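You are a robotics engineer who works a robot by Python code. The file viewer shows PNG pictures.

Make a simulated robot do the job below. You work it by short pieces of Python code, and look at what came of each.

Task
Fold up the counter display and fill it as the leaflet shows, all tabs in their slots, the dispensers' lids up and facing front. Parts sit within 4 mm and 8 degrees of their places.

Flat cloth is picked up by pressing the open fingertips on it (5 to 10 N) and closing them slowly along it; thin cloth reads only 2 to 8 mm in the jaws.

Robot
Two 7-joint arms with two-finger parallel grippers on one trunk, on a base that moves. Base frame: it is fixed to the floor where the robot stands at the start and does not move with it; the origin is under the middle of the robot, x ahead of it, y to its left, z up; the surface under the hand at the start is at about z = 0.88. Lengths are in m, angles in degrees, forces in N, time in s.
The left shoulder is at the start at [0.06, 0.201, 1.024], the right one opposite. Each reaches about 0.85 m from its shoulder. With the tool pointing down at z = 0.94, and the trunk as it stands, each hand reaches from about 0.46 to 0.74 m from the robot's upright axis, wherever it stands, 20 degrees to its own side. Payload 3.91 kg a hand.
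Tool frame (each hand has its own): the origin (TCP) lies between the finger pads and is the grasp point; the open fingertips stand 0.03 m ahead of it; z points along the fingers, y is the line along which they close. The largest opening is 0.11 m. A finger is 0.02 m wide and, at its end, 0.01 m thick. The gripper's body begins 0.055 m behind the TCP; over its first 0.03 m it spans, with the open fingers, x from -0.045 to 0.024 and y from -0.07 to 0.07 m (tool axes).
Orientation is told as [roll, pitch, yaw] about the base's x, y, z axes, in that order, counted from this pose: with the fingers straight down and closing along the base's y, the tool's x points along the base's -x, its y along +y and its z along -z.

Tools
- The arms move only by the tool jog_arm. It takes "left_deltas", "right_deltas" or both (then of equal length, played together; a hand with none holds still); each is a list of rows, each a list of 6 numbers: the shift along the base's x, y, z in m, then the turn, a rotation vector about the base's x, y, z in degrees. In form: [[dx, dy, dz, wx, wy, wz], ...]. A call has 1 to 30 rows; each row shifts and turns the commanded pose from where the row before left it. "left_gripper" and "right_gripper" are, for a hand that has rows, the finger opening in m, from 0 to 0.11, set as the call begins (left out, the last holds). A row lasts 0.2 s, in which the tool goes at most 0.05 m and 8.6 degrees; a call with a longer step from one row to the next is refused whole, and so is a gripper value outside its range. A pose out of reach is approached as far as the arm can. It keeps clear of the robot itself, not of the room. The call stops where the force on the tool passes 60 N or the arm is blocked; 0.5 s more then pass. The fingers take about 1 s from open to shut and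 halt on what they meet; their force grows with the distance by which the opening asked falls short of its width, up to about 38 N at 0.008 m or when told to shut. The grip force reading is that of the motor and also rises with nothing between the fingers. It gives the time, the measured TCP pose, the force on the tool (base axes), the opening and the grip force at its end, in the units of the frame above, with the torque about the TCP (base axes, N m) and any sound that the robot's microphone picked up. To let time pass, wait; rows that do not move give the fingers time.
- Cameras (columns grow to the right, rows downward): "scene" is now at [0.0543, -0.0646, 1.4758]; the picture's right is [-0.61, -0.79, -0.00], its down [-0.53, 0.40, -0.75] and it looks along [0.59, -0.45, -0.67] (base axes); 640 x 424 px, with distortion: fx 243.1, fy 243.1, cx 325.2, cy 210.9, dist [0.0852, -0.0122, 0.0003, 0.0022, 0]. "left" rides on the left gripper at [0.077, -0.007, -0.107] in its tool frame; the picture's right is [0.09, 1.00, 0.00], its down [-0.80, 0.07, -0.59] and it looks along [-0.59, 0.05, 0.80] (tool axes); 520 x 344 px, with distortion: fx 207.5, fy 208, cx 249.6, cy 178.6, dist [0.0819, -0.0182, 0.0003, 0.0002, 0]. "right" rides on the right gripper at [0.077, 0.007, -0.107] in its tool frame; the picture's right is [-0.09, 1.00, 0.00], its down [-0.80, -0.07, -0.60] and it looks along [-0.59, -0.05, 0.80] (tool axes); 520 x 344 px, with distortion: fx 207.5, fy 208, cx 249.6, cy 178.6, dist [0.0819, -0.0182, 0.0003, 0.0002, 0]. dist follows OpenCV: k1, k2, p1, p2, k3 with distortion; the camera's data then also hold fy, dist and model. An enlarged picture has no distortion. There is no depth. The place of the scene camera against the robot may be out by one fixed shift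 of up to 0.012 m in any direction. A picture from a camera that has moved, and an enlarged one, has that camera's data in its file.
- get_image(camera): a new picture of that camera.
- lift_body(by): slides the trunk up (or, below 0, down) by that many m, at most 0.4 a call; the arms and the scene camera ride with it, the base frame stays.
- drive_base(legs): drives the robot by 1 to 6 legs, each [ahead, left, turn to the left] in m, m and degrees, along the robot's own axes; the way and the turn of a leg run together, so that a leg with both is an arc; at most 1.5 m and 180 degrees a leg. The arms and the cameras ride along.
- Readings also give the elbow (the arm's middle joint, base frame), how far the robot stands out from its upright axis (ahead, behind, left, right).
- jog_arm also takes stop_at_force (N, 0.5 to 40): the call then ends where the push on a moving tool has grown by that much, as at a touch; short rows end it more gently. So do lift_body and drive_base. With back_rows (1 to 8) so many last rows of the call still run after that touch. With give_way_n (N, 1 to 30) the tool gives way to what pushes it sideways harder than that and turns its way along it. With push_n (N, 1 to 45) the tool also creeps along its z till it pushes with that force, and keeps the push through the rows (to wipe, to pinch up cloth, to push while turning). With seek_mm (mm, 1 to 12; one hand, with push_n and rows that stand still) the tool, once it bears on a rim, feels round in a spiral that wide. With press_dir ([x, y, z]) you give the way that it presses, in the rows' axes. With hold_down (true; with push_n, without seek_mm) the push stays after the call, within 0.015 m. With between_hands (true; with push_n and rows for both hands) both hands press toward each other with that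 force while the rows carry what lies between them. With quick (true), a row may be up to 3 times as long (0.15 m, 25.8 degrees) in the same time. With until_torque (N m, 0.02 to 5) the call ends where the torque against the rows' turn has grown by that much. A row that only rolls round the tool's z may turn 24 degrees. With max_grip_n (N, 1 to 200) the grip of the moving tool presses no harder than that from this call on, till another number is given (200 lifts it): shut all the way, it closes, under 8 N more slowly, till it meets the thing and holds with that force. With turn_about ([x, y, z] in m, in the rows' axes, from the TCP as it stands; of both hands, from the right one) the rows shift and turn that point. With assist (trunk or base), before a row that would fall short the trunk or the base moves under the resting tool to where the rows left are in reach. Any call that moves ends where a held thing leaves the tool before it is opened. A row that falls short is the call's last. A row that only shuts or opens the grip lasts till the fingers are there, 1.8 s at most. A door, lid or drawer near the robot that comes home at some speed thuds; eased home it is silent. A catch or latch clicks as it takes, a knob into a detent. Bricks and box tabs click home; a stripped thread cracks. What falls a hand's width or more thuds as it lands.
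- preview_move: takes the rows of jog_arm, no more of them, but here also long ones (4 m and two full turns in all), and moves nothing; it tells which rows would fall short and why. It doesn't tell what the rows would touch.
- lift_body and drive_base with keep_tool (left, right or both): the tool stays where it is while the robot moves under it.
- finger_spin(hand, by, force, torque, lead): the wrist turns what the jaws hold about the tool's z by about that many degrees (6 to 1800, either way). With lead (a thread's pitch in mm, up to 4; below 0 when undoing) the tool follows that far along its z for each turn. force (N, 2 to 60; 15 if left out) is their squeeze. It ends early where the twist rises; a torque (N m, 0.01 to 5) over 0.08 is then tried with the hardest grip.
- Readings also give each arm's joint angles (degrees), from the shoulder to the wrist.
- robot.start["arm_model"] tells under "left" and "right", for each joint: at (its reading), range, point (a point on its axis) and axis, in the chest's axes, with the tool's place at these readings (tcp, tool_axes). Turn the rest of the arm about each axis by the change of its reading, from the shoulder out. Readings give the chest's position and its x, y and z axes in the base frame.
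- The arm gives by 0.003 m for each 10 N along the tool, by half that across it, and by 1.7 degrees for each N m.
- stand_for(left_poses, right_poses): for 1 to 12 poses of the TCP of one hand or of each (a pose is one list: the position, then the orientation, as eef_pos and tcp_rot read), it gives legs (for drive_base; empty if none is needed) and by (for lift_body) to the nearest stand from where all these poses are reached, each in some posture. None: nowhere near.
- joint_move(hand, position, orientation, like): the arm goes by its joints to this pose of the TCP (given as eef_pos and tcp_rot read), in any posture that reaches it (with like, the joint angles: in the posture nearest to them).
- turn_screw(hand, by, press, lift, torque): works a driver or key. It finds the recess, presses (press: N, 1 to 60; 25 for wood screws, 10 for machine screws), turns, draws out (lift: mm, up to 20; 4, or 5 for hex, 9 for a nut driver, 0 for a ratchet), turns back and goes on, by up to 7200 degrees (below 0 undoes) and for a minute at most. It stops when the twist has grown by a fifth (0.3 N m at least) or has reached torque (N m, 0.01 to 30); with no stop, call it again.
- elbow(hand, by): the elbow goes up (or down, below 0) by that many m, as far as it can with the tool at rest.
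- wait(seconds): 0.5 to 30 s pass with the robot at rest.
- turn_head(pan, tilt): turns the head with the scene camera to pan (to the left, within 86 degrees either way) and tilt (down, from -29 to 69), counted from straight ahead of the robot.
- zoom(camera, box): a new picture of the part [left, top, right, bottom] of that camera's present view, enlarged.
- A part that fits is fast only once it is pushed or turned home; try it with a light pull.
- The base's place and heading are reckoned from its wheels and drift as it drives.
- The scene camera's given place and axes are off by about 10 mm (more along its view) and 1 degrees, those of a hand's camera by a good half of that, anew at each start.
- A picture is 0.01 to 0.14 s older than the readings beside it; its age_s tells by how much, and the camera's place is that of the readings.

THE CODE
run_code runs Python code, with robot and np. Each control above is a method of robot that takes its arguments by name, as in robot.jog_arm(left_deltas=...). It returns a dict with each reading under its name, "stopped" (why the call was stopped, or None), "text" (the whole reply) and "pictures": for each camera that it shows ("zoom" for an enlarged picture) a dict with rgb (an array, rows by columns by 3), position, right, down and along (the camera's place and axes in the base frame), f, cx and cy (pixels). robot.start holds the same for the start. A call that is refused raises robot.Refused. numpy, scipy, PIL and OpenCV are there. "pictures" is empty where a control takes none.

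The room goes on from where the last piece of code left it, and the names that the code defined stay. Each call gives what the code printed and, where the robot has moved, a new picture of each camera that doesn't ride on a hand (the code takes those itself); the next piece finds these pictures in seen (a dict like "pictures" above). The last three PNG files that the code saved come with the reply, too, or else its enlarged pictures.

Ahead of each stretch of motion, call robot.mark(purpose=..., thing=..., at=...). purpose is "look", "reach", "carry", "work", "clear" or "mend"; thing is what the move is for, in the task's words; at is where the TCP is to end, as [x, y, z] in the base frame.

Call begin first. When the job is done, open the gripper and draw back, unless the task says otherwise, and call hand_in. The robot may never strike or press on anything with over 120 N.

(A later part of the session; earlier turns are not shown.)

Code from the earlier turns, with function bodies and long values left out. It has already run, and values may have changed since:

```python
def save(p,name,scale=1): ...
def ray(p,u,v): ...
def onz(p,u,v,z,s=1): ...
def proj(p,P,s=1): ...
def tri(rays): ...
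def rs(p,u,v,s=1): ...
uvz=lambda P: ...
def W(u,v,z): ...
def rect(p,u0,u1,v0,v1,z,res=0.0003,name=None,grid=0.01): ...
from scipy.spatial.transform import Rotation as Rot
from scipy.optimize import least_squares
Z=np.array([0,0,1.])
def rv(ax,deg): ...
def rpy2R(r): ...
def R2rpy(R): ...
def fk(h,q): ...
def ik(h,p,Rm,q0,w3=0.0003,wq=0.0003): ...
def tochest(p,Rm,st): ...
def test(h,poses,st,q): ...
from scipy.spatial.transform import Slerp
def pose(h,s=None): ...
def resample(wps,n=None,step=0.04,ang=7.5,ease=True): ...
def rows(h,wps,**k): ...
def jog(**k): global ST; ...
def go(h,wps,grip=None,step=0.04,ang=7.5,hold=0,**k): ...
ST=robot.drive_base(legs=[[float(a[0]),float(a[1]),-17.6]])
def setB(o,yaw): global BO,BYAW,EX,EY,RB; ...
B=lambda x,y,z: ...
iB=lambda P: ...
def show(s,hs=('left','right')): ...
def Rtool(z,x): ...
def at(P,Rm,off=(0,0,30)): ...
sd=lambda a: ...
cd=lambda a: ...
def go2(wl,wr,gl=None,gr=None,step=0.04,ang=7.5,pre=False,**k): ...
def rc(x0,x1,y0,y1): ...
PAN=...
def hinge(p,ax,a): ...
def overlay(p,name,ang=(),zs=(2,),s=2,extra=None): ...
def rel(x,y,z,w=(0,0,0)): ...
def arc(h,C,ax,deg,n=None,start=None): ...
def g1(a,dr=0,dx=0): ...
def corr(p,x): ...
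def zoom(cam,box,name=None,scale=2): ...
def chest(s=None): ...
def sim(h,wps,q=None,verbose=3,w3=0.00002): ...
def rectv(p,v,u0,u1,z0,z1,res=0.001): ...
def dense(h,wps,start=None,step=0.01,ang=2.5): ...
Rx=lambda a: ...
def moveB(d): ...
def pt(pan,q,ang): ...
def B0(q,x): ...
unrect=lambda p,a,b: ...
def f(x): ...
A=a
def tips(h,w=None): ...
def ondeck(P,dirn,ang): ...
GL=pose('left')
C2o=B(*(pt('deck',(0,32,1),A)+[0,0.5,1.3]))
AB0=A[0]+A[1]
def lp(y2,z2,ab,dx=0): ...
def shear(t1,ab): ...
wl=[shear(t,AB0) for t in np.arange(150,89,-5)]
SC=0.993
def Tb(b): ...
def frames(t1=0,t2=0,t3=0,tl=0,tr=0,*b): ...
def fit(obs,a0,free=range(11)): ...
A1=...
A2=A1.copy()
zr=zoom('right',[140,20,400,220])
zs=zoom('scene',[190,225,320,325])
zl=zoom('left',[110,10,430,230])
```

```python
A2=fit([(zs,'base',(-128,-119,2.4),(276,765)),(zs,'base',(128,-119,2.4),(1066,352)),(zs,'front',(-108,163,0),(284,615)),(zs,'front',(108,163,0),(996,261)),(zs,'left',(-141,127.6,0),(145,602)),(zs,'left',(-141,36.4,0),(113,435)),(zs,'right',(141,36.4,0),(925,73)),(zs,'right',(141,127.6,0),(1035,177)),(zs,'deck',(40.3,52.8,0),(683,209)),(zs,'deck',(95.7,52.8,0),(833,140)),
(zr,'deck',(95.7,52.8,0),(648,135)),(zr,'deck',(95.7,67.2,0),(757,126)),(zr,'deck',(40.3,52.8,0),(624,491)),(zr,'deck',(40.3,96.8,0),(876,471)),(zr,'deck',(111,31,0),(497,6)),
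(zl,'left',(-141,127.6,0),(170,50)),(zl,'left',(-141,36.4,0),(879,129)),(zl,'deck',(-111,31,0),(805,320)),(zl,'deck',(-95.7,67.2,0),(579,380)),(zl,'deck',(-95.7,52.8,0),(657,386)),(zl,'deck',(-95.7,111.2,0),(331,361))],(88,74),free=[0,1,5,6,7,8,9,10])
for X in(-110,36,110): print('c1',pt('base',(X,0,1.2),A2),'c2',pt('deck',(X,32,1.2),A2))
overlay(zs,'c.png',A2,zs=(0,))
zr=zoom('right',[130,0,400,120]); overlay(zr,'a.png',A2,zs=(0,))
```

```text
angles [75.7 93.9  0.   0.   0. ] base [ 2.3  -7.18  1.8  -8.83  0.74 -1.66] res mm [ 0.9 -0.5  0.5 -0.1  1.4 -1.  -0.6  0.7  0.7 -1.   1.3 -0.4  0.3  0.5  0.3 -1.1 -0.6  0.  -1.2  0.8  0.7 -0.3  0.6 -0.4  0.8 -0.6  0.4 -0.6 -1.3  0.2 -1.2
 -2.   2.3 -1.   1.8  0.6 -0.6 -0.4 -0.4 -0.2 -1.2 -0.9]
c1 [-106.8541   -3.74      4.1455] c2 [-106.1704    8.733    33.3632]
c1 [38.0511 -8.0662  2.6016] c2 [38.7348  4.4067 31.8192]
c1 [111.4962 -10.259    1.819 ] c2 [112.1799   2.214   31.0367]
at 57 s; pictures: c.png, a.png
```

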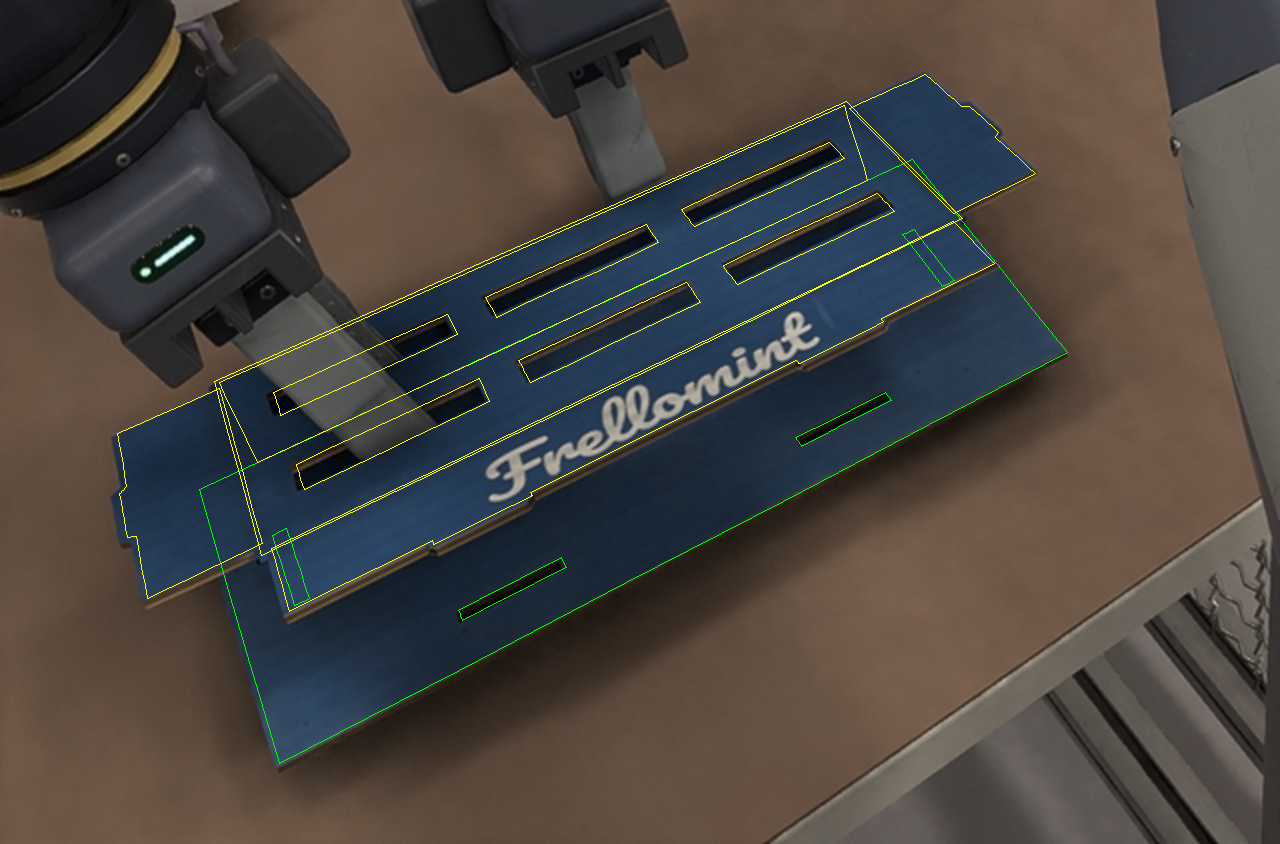

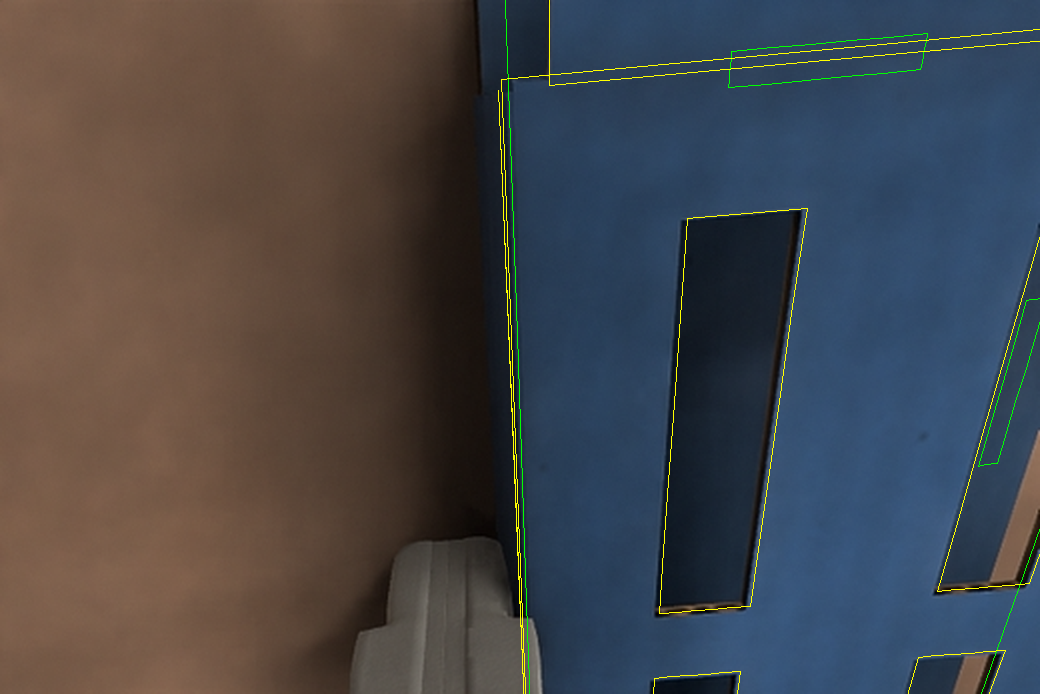

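```python
A2=fit([(zs,'base',(-128,-119,2.4),(276,765)),(zs,'base',(128,-119,2.4),(1066,352)),(zs,'front',(-108,163,0),(284,615)),(zs,'front',(108,163,0),(996,261)),(zs,'left',(-141,127.6,0),(145,602)),(zs,'left',(-141,36.4,0),(113,435)),(zs,'right',(141,36.4,0),(925,73)),(zs,'right',(141,127.6,0),(1035,177)),(zs,'deck',(40.3,52.8,0),(683,209)),(zs,'deck',(95.7,52.8,0),(833,140)),
(zr,'deck',(95.7,52.8,0),(681,220)),(zr,'deck',(95.7,67.2,0),(806,208)),(zr,'deck',(40.3,52.8,0),(655,616)),(zr,'deck',(40.3,96.8,0),(933,595)),(zr,'back',(110,0,0),(476,96)),(zr,'back',(110,0,0),(476,96)),
(zl,'left',(-141,127.6,0),(170,50)),(zl,'left',(-141,36.4,0),(879,129)),(zl,'deck',(-111,31,0),(805,320)),(zl,'deck',(-95.7,67.2,0),(579,380)),(zl,'deck',(-95.7,52.8,0),(657,386)),(zl,'deck',(-95.7,111.2,0),(331,361))],(88,74),free=[0,1,3,5,6,7,8,9,10])
for X in(-110,36,110): print('c1',pt('base',(X,0,1.2),A2),'c2',pt('deck',(X,32,1.2),A2))
```

```text
angles [79.5 89.   0.   0.2  0. ] base [ 2.28 -4.49  0.76 -7.71  0.81 -1.58] res mm [ 1.4 -0.9 -0.5  0.2  1.6 -1.1 -0.5  0.6  0.9 -0.9  1.3 -0.3  0.1  0.5  0.3 -1.1 -0.7  0.  -1.3  0.8  0.4 -0.1 -0.2  0.   0.5 -0.4  0.4 -0.7  0.2 -0.3  0.2
 -0.3 -1.3 -1.8  2.2 -1.   1.8  0.6 -0.7 -0.4 -0.4 -0.2 -1.2 -0.8]
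c1 [-106.8772   -1.2259    3.2835] c2 [-106.2228    8.702    33.4617]
c1 [38.0312 -5.3463  1.4969] c2 [38.6856  4.5815 31.6751]
c1 [111.4779  -7.4348   0.5914] c2 [112.1323   2.4931  30.7696]
at 57 s; pictures: none, as the robot has not moved
```

```python
C2=B(-68,7.5,33); AX=rv(Z,-1.6)@EX
wl=arc('left',C2,AX,28)
robot.mark(purpose='work',thing='counter display, fold the deck over',at=wl[-1][0].tolist())
go('left',wl,step=0.006,ang=3,hold=3,stop_at_force=10); show(ST,['right'])
A3=A2.copy(); A3[1]+=28
zr=zoom('right',[130,0,400,180]); overlay(zr,'a.png',A3,zs=(0,))
zs=zoom('scene',[190,230,320,330]); overlay(zs,'c.png',A3,zs=(0,))
zl=zoom('left',[90,0,450,230]); overlay(zl,'b.png',A3,zs=(0,))
```

```text
t 60.3 stopped: None
left TCP [-71.8 -44.5  45.4] tip [-63.6 -39.7  16.9] z [ 0.274  0.158 -0.949] y [0.01  0.986 0.167] F [-2.9 -3.3  0.9] T [-0.06 -0.04 -0.22] w 0.0283 g 28.1 
   q [-14.1, 49.7, 25.5, 87.0, -37.6, 46.9, -39.6] elb [0.39 0.02 1.25]
  > left_mean force: [-2.07, 3.91, 1.55]
  > right_mean force: [2.22, -4.02, -1.56]
t 60.3 stopped: None
right TCP [36.4 17.2 31.7] tip [36.5  6.2  3.8] z [ 0.002 -0.367 -0.93 ] y [-0.005 -0.93   0.366] F [ 3.3  3.6 -1.5] T [ 0.13 -0.06  0.02] w 0.0001 g 1.0 
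   q [5.2, 57.1, 19.9, 56.3, -30.5, 94.7, -68.8] elb [ 0.41 -0.49  1.19]
  > left_mean force: [-2.07, 3.91, 1.55]
  > right_mean force: [2.22, -4.02, -1.56]
at 60 s; pictures: scene, a.png, c.png, b.png
```

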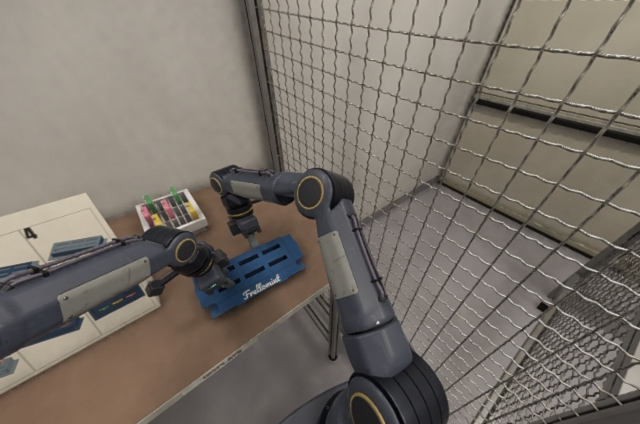

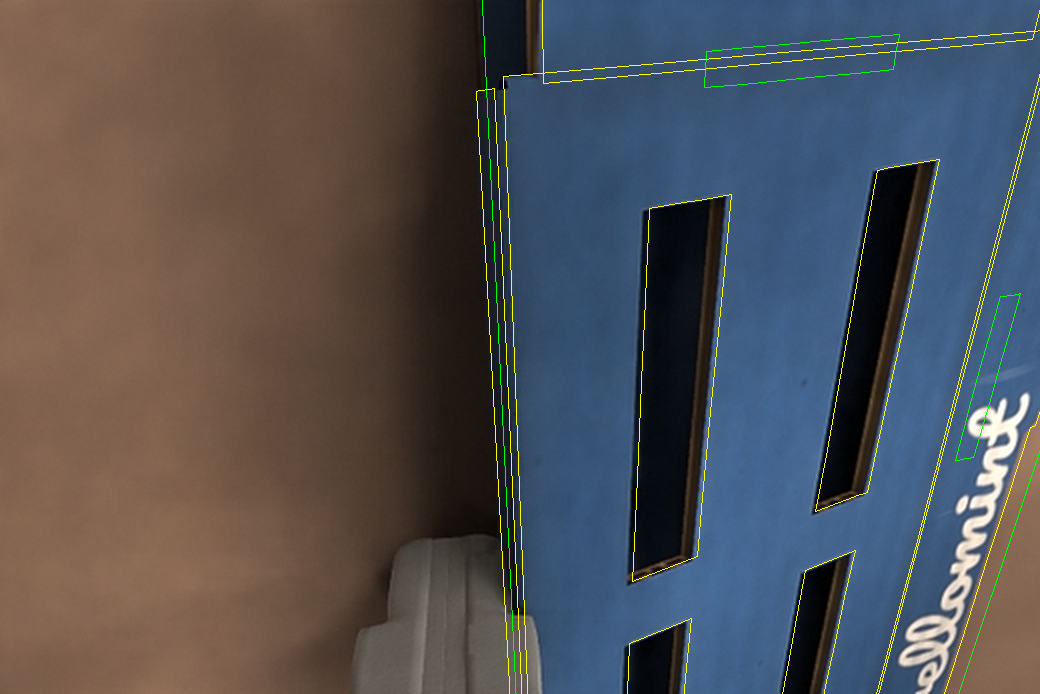

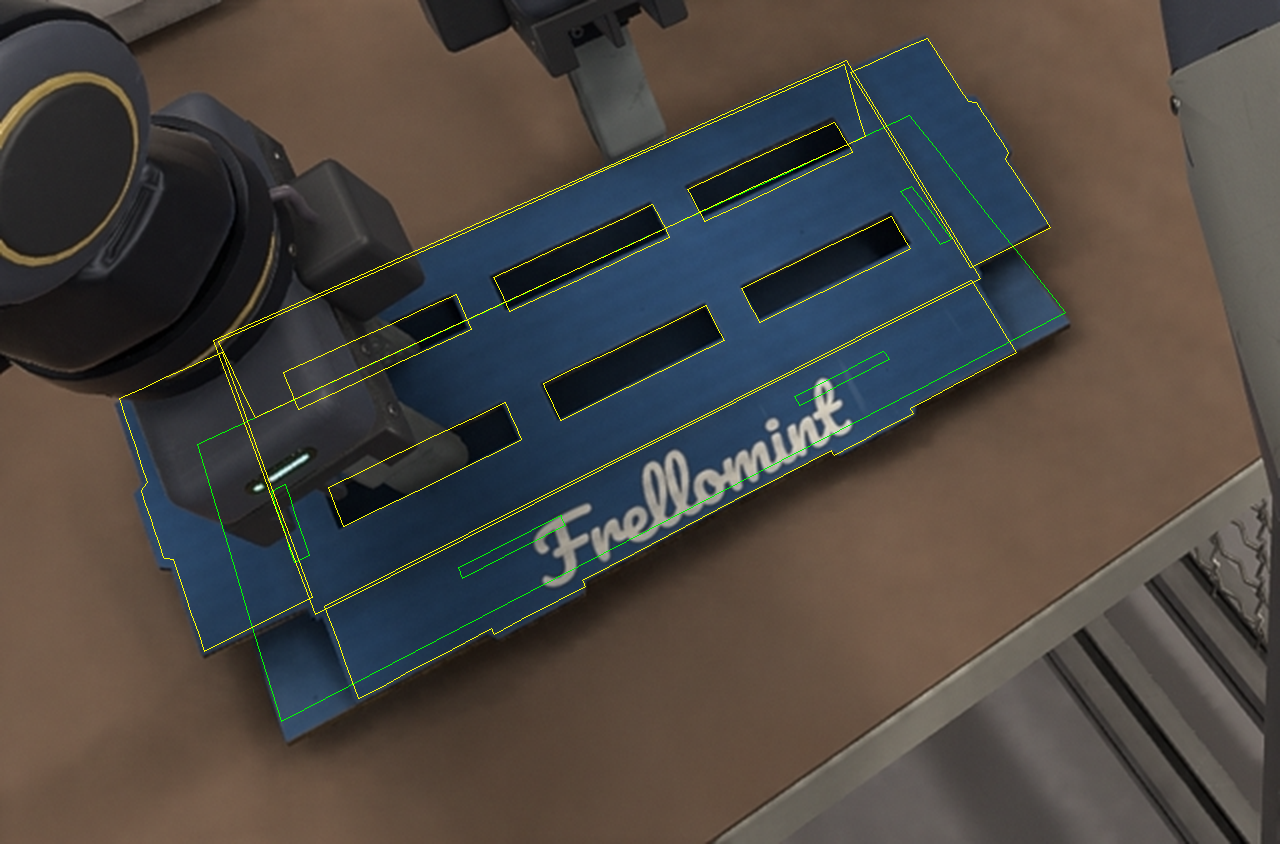

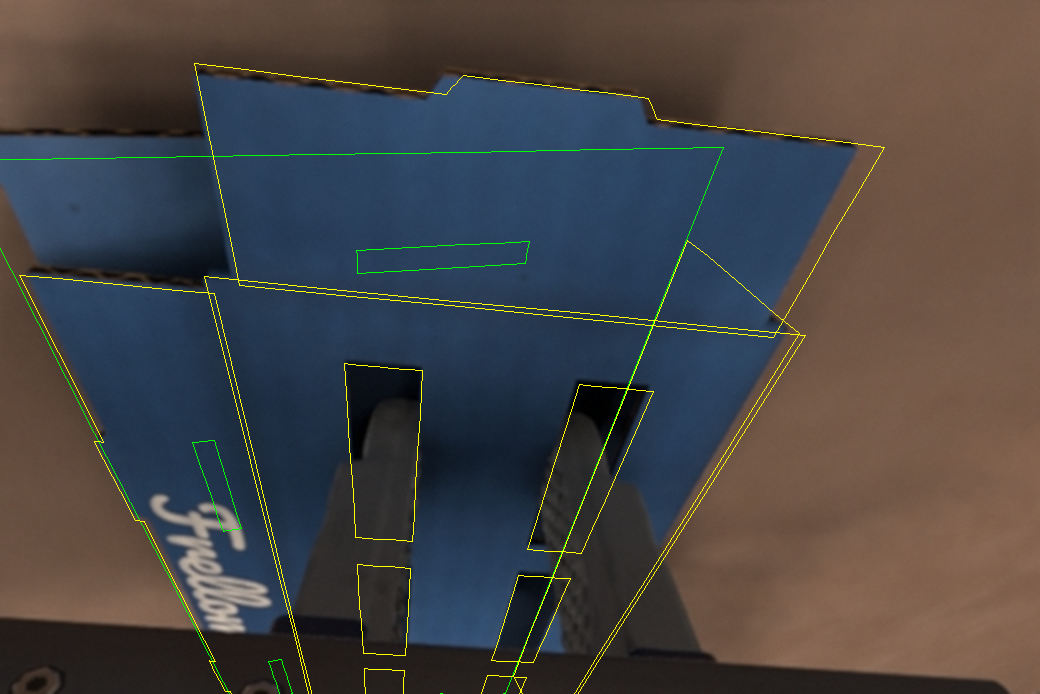

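```python
wl=arc('left',C2,AX,-13,n=6); wl=[(p+RB@np.array([-1,-10,-0.3])/1000*(i+1)/6,Rm) for i,(p,Rm) in enumerate(wl)]
robot.mark(purpose='work',thing='counter display, level the deck',at=wl[-1][0].tolist())
go('left',wl,step=0.005,ang=3,hold=4); show(ST,['right'])
A4=np.array([90,86,0,0,0,2,-4.5,0.4,0,0,-1.6])
zr=zoom('right',[130,0,400,180]); overlay(zr,'a.png',A4,zs=(0,))
zs=zoom('scene',[190,230,320,330]); overlay(zs,'c.png',A4,zs=(0,))
zl=zoom('left',[130,0,400,180]); overlay(zl,'b.png',A4,zs=(0,))
```

```text
t 62.4 stopped: None
left TCP [-71.8 -50.8  55.2] tip [-63.7 -52.2  26.3] z [ 0.269 -0.047 -0.962] y [ 0.008  0.999 -0.047] F [-0.1 -0.6  2. ] T [-0.01 -0.17 -0.07] w 0.0283 g 28.3 
   q [-12.1, 53.7, 29.4, 77.4, -29.0, 61.9, -44.7] elb [0.41 0.02 1.23]
  > left_mean force: [-0.69, 0.46, 1.73]
  > right_mean force: [0.21, -0.26, -0.03]
t 62.4 stopped: None
right TCP [35.4 16.6 31.4] tip [35.3  5.4  3.6] z [-0.004 -0.373 -0.928] y [-0.004 -0.928  0.373] F [ 0.   0.2 -1.1] T [ 0.01 -0.01  0.02] w 0.0001 g 1.5 
   q [5.2, 57.2, 20.0, 56.3, -30.2, 94.9, -68.8] elb [ 0.41 -0.48  1.19]
  > left_mean force: [-0.69, 0.46, 1.73]
  > right_mean force: [0.21, -0.26, -0.03]
at 62 s; pictures: scene, a.png, c.png, b.png
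```

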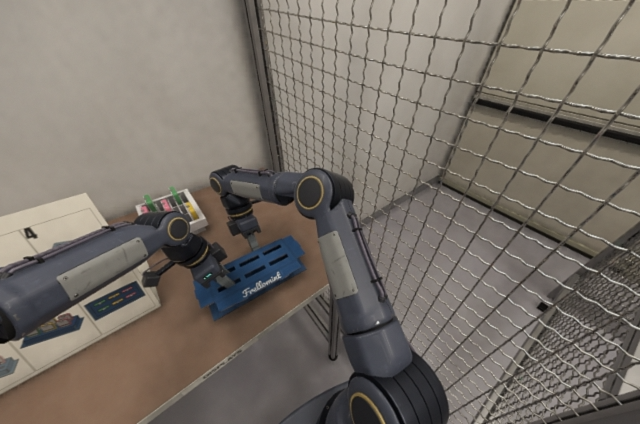

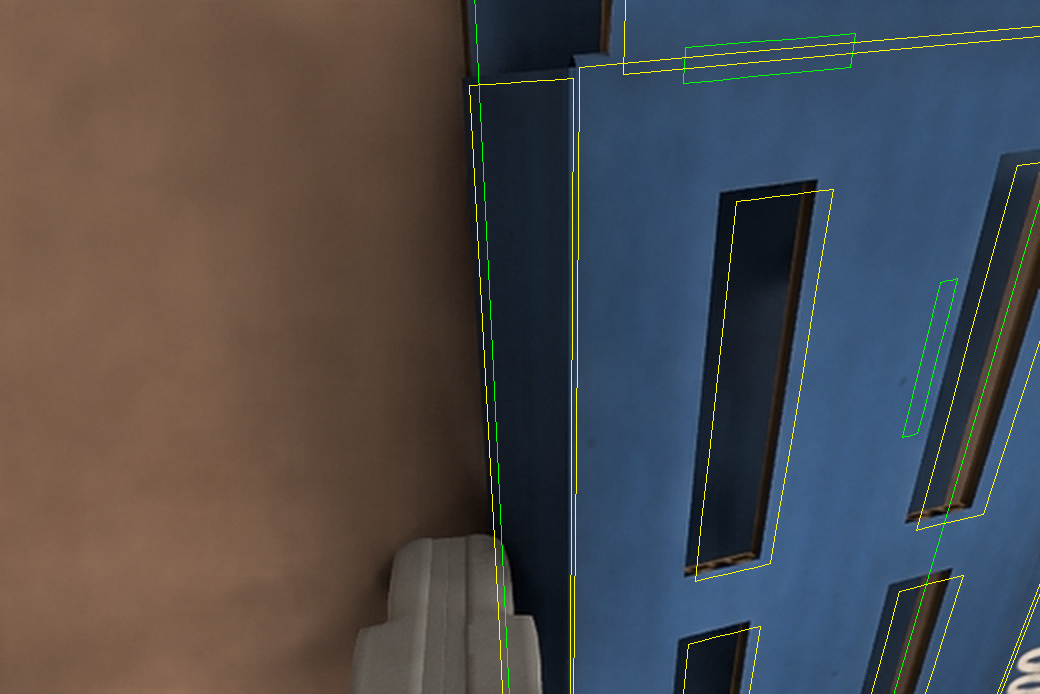

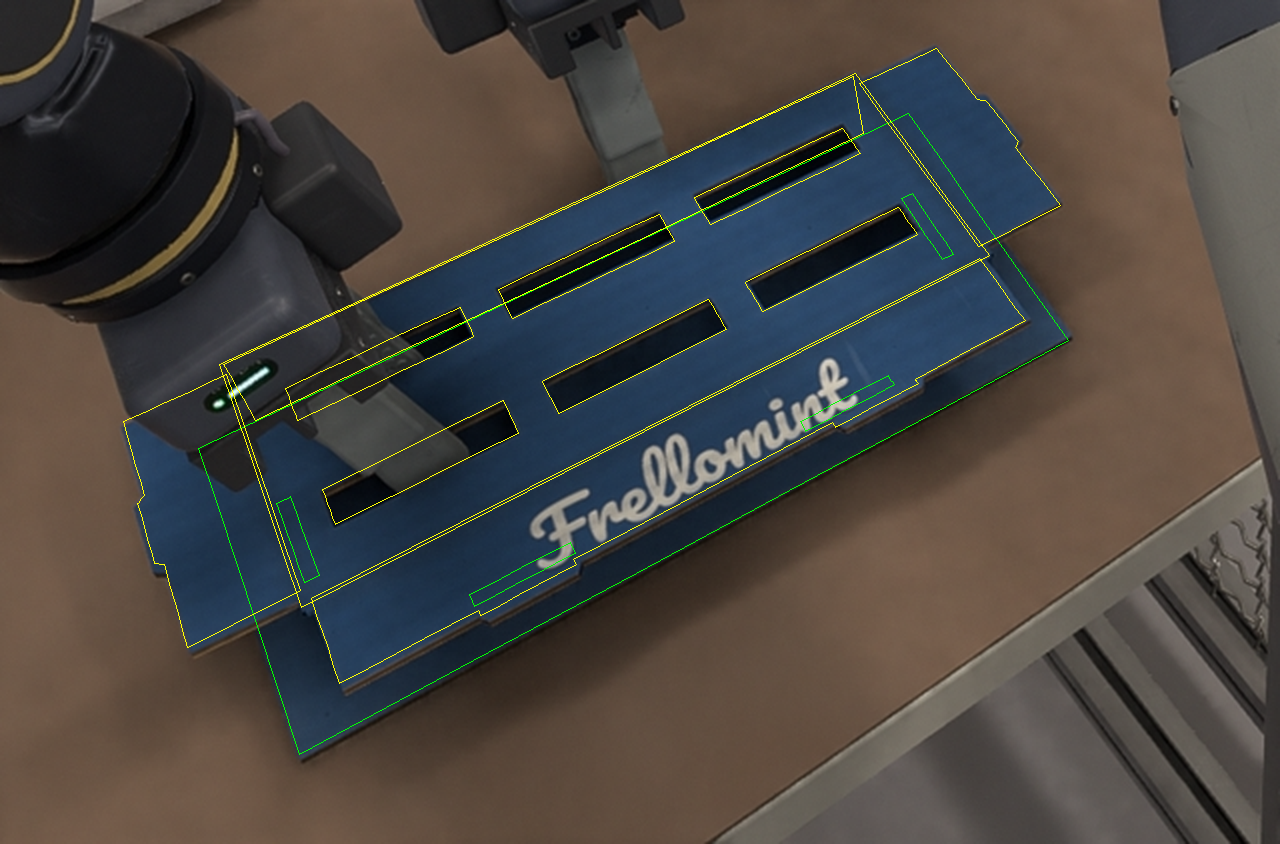

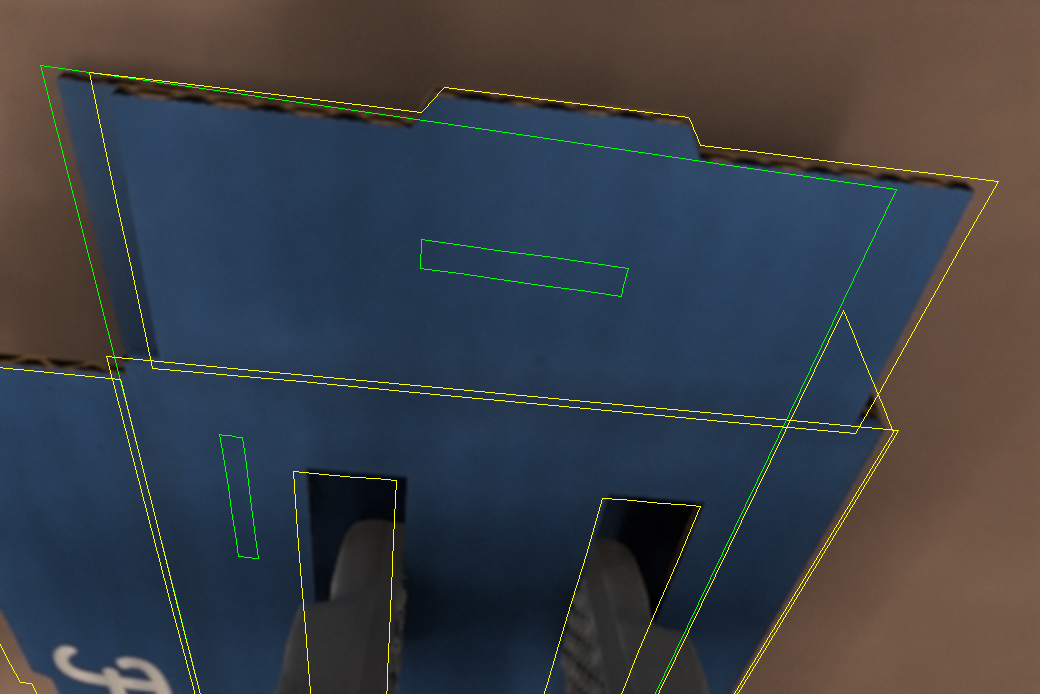

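```python
moveB((2,-4.5,-1.6)); RG=Rtool([0,0,-1],[1,0,0]); A4=np.array([90,86,0,0,0,0,0,0.4,0,0,0])
RF=Rtool([-sd(10),0,-cd(10)],[1,0,0]); OFF=(-10,0,30)
p,Rm=pose('right'); sp=Slerp([0,1],Rot.from_matrix([Rm,RF]))
wr=[at(B(40,24,22),Rm),at(B(75,24,62),sp(0.3).as_matrix()),at(B(122,-25,68),sp(0.85).as_matrix()),at(B(132,-50,52),RF,OFF)]
sim('right',dense('right',wr),verbose=6)
robot.mark(purpose='reach',thing='counter display, right wall',at=wr[-1][0].tolist())
rr=rows('right',wr,step=0.025)
jog(right_deltas=rr[:3]); jog(right_deltas=rr[3:],right_gripper=0.046); show(ST,['left'])
zr=zoom('right',[110,60,390,230]); overlay(zr,'a.png',A4,zs=(0,))
zs=zoom('scene',[190,230,320,330]); overlay(zs,'c.png',A4,zs=(0,))
zl=zoom('left',[130,0,400,180]); overlay(zl,'b.png',A4,zs=(0,))
```

```text
0 [  5.  58.  20.  54. -30.  97. -70.] err 0.000 0.0 elbow [ 0.417 -0.485  1.184]
6 [  8.  51.  21.  55. -29.  95. -73.] err 0.000 0.0 elbow [ 0.392 -0.507  1.211]
12 [ 17.  37.  23.  74. -27.  81. -75.] err 0.000 0.0 elbow [ 0.326 -0.546  1.257]
18 [ 27.  26.  24.  90. -23.  67. -81.] err 0.000 0.0 elbow [ 0.265 -0.564  1.286]
19 [ 28.  25.  24.  92. -22.  64. -82.] err 0.000 0.0 elbow [ 0.257 -0.565  1.288]
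t 63.5 stopped: None
right TCP [64.4 32.7 76.3] tip [63.5 23.6 47.7] z [-0.028 -0.303 -0.953] y [ 0.027 -0.953  0.302] F [-0.   0.1  0.2] T [ 0.   -0.03  0.06] w 0.0001 g 0.1 
   q [7.4, 51.7, 20.8, 55.0, -29.7, 96.2, -72.8] elb [ 0.39 -0.51  1.21]
t 65.0 stopped: None
right TCP [146.9 -51.6  81.8] tip [141.7 -51.5  52.2] z [-0.172  0.004 -0.985] y [-0.002 -1.    -0.003] F [-0.2 -0.5  0.3] T [ 0.05 -0.03  0.02] w 0.0464 g 0.0 
   q [29.7, 24.8, 26.6, 92.6, -23.4, 64.8, -81.1] elb [ 0.25 -0.57  1.29]
t 65.0 stopped: None
left TCP [-72.3 -47.9  55.3] tip [-64.3 -49.3  26.4] z [ 0.265 -0.045 -0.963] y [-0.021  0.998 -0.052] F [ 0.2 -0.1 -0.4] T [-0.02 -0.04  0.01] w 0.0283 g 27.5 
   q [-12.3, 53.8, 29.3, 77.0, -29.0, 62.4, -44.6] elb [0.41 0.02 1.23]
at 65 s; pictures: scene, a.png, c.png, b.png
```

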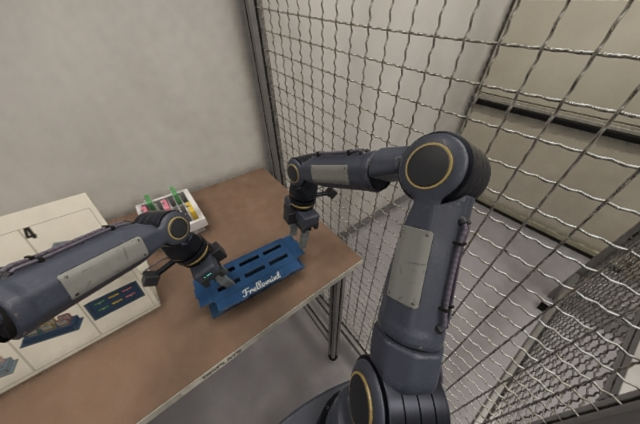

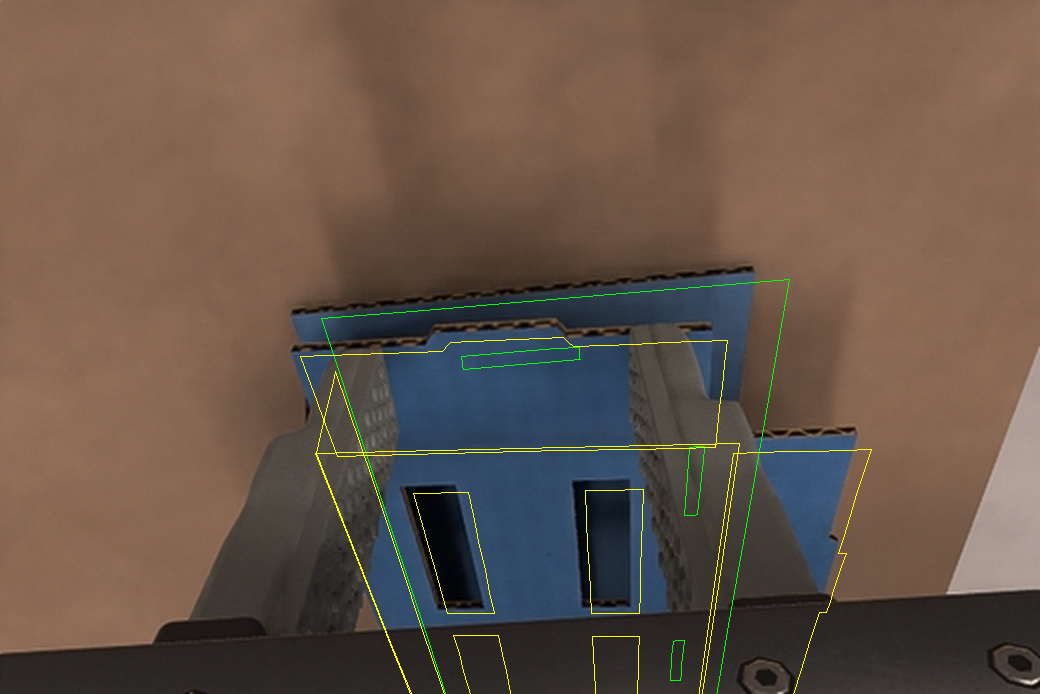

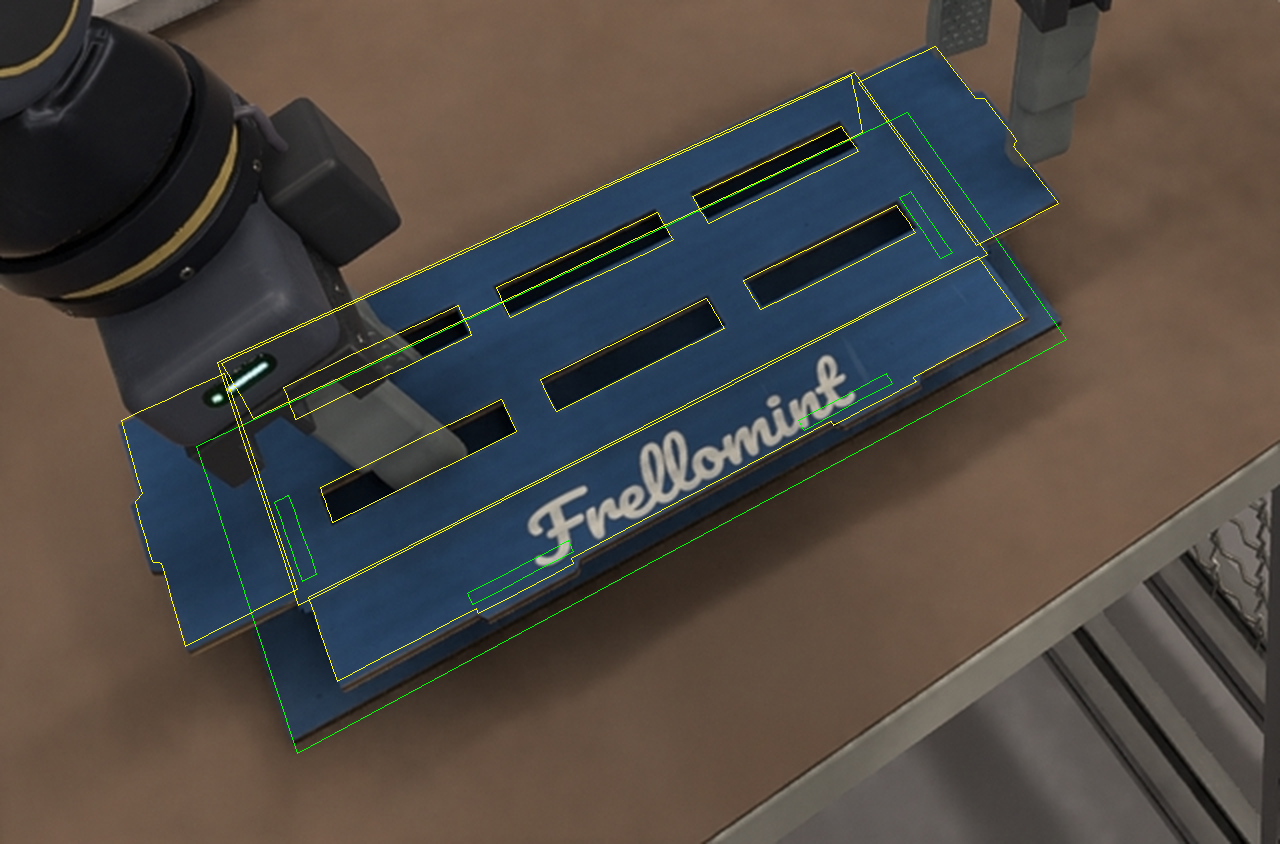

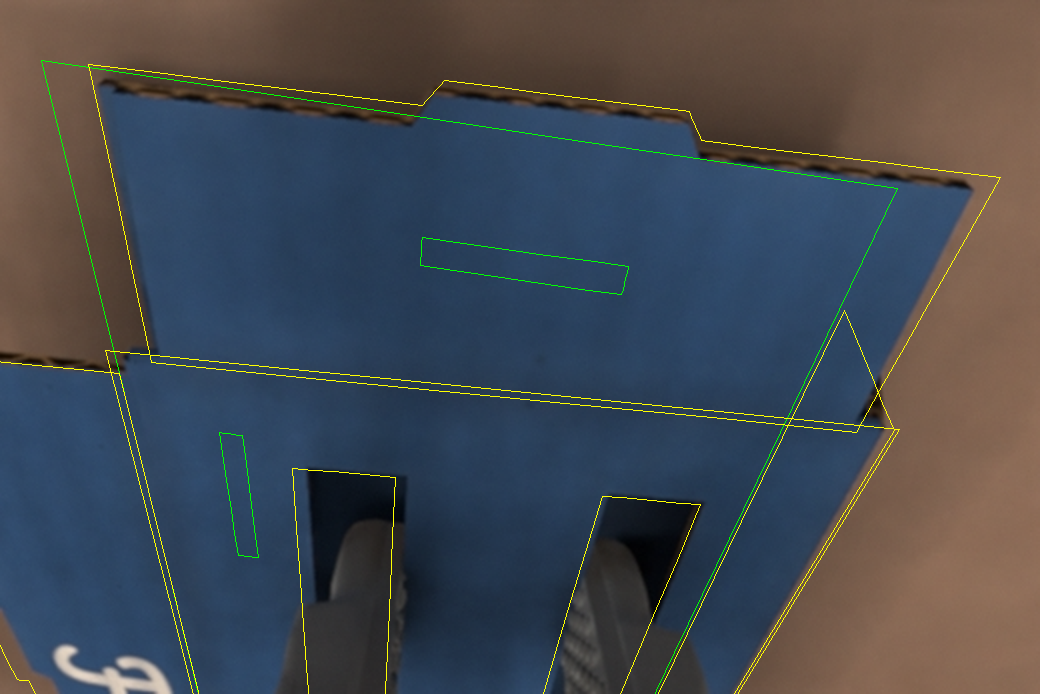

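```python
def fit(obs,a0,free=range(11),sig=1.0,flat=0.5):
    a0=np.array(list(a0)+[0]*(11-len(a0)),float); free=list(free); pics=[]
    for o in obs:
        if not any(o[0] is q for q in pics): pics.append(o[0])
    idx=[[o[0] is q for q in pics].index(True) for o in obs]; n=len(free)
    def f(x):
        a=a0.copy(); a[free]=x[:n]; F=frames(*a); res=[]
        for (p,pan,q,uv),i in zip(obs,idx):
            P=B(*((F[pan]@np.r_[q,1])[:3]+x[n+3*i:n+3*i+3])); res+=list((proj(p,P,2)[0]-uv)/(2*p['f']/(1000*(P-p['position'])@p['along'])))
        return np.r_[res,0.002*(x[:n]-a0[free]),x[n:]*0.3/sig,flat*(a[7]-0.4),flat*a[8:10]]
    s=least_squares(f,np.r_[a0[free]+0.01,np.zeros(3*len(pics))]); a=a0.copy(); a[free]=s.x[:n]
    print('angles',np.round(a[:5],1),'base',np.round(a[5:],2),'offs',np.round(s.x[n:],1),'\nres mm',np.round(s.fun[:2*len(obs)],1)); return a
A5=fit([(zr,'base',(128,0,2.4),(291,316)),(zr,'base',(128,-119,2.4),(754,273)),(zr,'right',(141,36.4,0),(290,353)),(zr,'right',(141,127.6,0),(712,331)),(zr,'front',(108,163,0),(857,436)),(zr,'deck',(95.7,52.8,0),(400,487)),(zr,'deck',(95.7,67.2,0),(455,485)),(zr,'deck',(95.7,96.8,0),(572,481)),(zr,'deck',(40.3,52.8,0),(438,610)),(zr,'deck',(40.3,96.8,0),(582,608)),
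(zs,'base',(-128,-119,2.4),(294,739)),(zs,'base',(128,-119,2.4),(1060,320)),(zs,'front',(-108,163,0),(340,684)),(zs,'front',(108,163,0),(1025,319)),(zs,'right',(141,36.4,0),(935,44)),(zs,'right',(141,127.6,0),(1059,202)),(zs,'left',(-141,127.6,0),(187,649)),
(zl,'base',(-128,-119,2.4),(99,85)),(zl,'left',(-141,127.6,0),(112,95)),(zl,'left',(-141,36.4,0),(975,191)),(zl,'deck',(-95.7,111.2,0),(307,470)),(zl,'deck',(-95.7,96.8,0),(407,478)),(zl,'deck',(-95.7,52.8,0),(703,502)),(zl,'deck',(-111,31,0),(884,429))],A4,free=[0,1,3,4,5,6,7,8,9,10])
print(pt('right',(143.3,82,1.2),[*A5[:4],90,*A5[5:]]),pt('base',(110,-50,2.4),A5),pt('deck',(110,82,1.2),A5))
```

```text
angles [99.6 76.8  0.  -0.8 -0.3] base [ 1.1   6.43 -0.06  0.05 -0.04  0.4 ] offs [-0.1  1.2 -0.5 -1.3 -1.5  1.8  1.4  0.4 -2.6] 
res mm [-0.5  0.3  0.3  0.4 -1.  -0.5 -0.2 -0.2 -0.1  0.5  0.5  0.   0.5  0.1  0.2  0.3  0.3 -0.6  0.1 -0.5  0.  -0.3 -0.2  1.1  0.4  0.1 -0.  -0.4 -0.4 -0.   0.
 -0.3  0.2 -0.1 -0.   0.5  0.4 -0.4  0.6  0.1 -0.3 -0.3 -0.4 -0.2 -0.8  0.2  0.6  0.1]
[110.7143 -49.7409   2.6315] [110.6642 -42.4692   2.3663] [110.6765 -47.6822  35.6343]
at 65 s; pictures: none, as the robot has not moved
```

```python
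moveB((1.1,6.4,0.4)); RG=Rtool([0,0,-1],[1,0,0]); RF=Rtool([-sd(10),0,-cd(10)],[1,0,0])
Cw=np.array([109.2,-50,36.0])
def fl(a,r=24): return at(B(*(Cw+[r*cd(a)+1.2*sd(a),0,-r*sd(a)+1.2*cd(a)])),RF,OFF)
w1=[at(B(133,-50,43),RF,OFF)]; w2=[fl(a) for a in range(5,81,5)]
sim('right',dense('right',w1+w2),verbose=2)
p,Rm=arc('left',B(0,-5,33),EX,-1.5)[-1]
l1=resample([pose('left'),(p+RB@np.array([0,0,-2.2])/1000,Rm)],n=1)+[rel(0,2,0)]*3
r1=rows('right',w1,n=4); r2=resample(w1+w2,step=0.005)
robot.mark(purpose='work',thing='counter display, fold the right wall down',at=w2[-1][0].tolist())
jog(left_deltas=l1+[[0]*6]*(len(r2)+3),right_deltas=r1+r2+[[0]*6]*3)
A6=np.array([90,86,0,0,80,0,0,0.2,0,0,0])
zr=zoom('right',[140,90,370,220]); overlay(zr,'a.png',A6,zs=(0,))
zs=zoom('scene',[190,230,320,330]); overlay(zs,'c.png',A6,zs=(0,)); print(ST['stands out'])
```

```text
0 [ 30.  26.  26.  91. -24.  65. -82.] err 0.000 0.0 elbow [ 0.26  -0.571  1.282]
2 [ 30.  28.  26.  92. -25.  63. -82.] err 0.000 0.0 elbow [ 0.269 -0.574  1.275]
4 [ 29.  30.  25.  93. -26.  60. -80.] err 0.000 0.0 elbow [ 0.277 -0.574  1.271]
5 [ 28.  30.  25.  94. -26.  59. -79.] err 0.000 0.0 elbow [ 0.28  -0.572  1.27 ]
t 68.3 stopped: None
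left TCP [-74.9 -47.6  54.7] tip [-66.9 -49.6  25.9] z [ 0.267 -0.069 -0.961] y [-0.016  0.997 -0.076] F [-3.1 -0.3  2.1] T [ 0.14  0.07 -0.24] w 0.0283 g 28.5 
   q [-12.0, 55.3, 29.4, 74.1, -28.3, 64.7, -45.9] elb [0.41 0.01 1.22]
right TCP [131.4 -49.5  40.2] tip [126.4 -49.6  10.6] z [-0.168 -0.005 -0.986] y [ 0.008 -1.     0.003] F [3.4 1.  0.2] T [ 0.01 -0.07  0.09] w 0.0464 g 0.0 
   q [27.8, 30.2, 24.9, 93.5, -26.4, 59.7, -78.9] elb [ 0.28 -0.57  1.27]
  > left_mean force: [0.68, 2.25, 1.96]
  > right_mean force: [-1.28, -3.76, 1.06]
[0.573, 0.287, 0.288, 0.449]
at 68 s; pictures: scene, a.png, c.png
```

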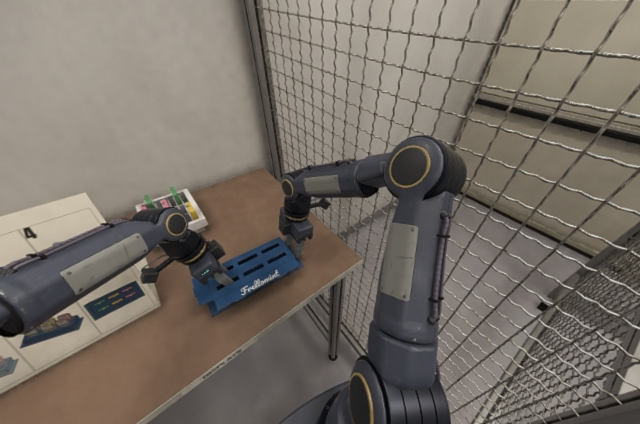

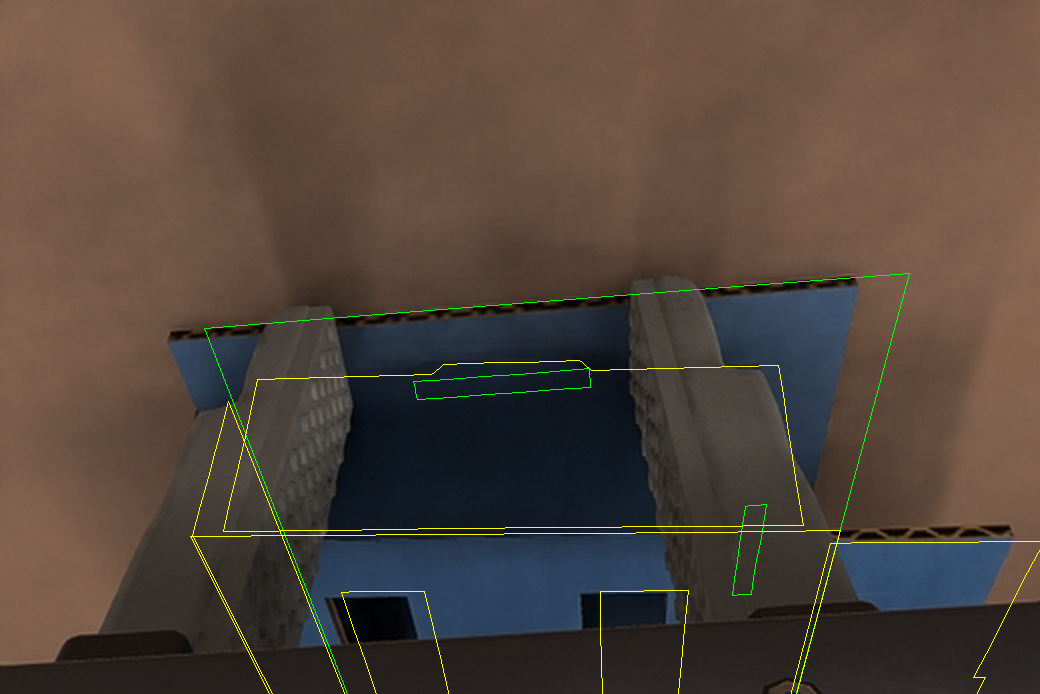

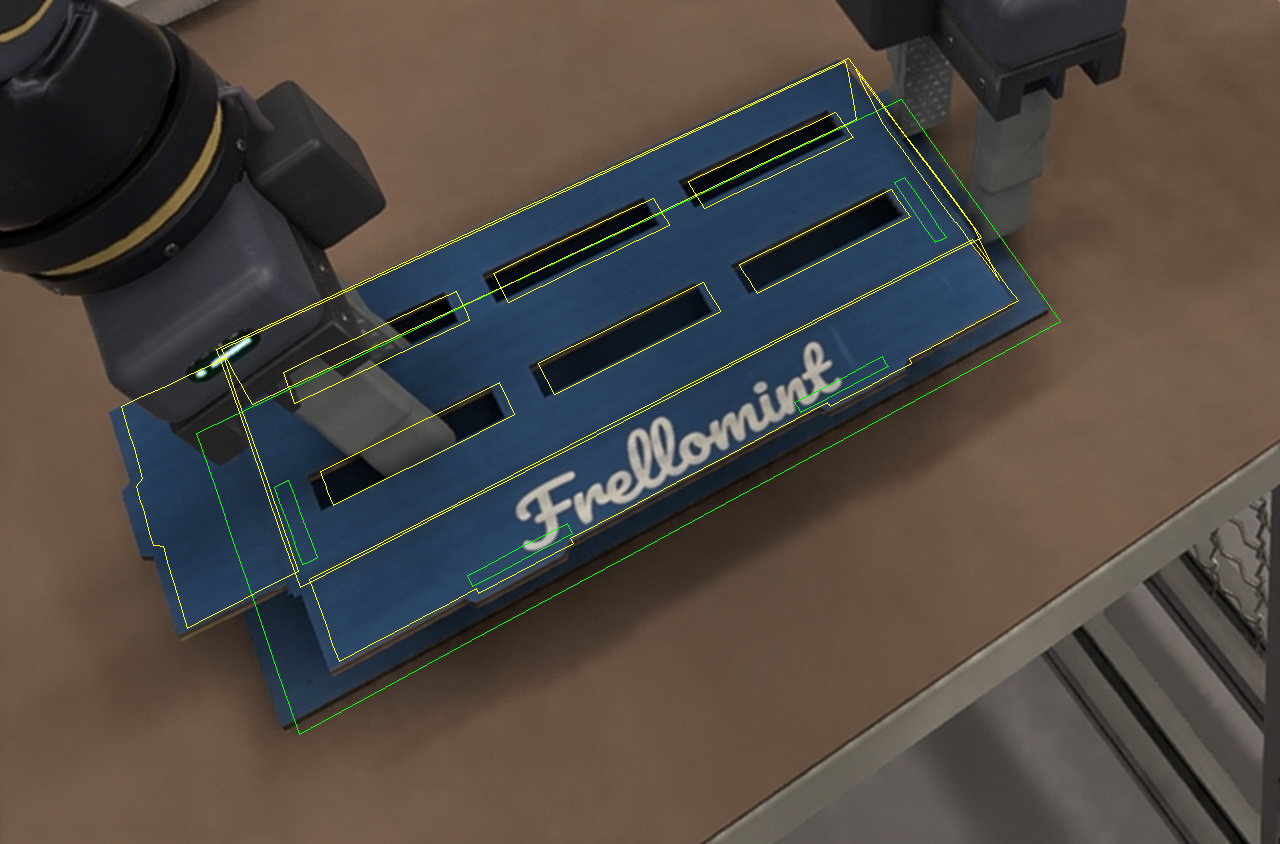

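```python
def bright(p,g=0.5):
    q=dict(p); q['rgb']=(255*(p['rgb']/255.)**g).astype(np.uint8); return q
def zavg(cam,box,n=4):
    zz=[zoom(cam,box) for _ in range(n)]; q=dict(zz[0]); q['rgb']=np.mean([z['rgb'].astype(float) for z in zz],0); return q
def stretch(p,lo,hi):
    q=dict(p); q['rgb']=(255*np.clip((p['rgb']-lo)/(hi-lo),0,1)).astype(np.uint8); return q
z=zavg('right',[205,145,292,203]); save(stretch(z,5,90),'b.png',2)
A6=fit([(zr,'base',(128,0,2.4),(167,342)),(zr,'base',(128,-119,2.4),(859,285)),(zr,'front',(108,163,0),(1015,539)),(zr,'deck',(95.7,52.8,0),(324,598)),(zr,'deck',(95.7,67.2,0),(408,597)),(zr,'deck',(95.7,96.8,0),(581,594)),(zr,'base',(110,0,2.4),(194,414)),
(zs,'base',(-128,-119,2.4),(283,725)),(zs,'base',(128,-119,2.4),(1048,309)),(zs,'front',(-108,163,0),(330,669)),(zs,'deck',(40.3,52.8,0),(679,181)),(zs,'deck',(95.7,52.8,0),(829,111)),(zs,'left',(-141,36.4,0),(110,412)),(zs,'left',(-141,127.6,0),(179,635))],A6,free=[0,1,3,5,6,7,8,9,10])
```

```text
angles [97.9 78.8  0.   1.6 80. ] base [-2.4   5.49  0.89 -0.   -0.14  0.26] offs [ 0.5  1.6 -0.9 -0.5 -1.6  2.3] 
res mm [-0.6 -0.   0.3  0.1 -0.   0.1  0.2 -0.2 -0.1 -0.2 -0.  -0.1  0.4  0.4  0.4 -0.2 -0.1  0.2  0.1 -0.3  0.1  0.2 -0.6  0.1  0.2 -0.2 -0.1  0.2]
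at 68 s; pictures: b.png
```

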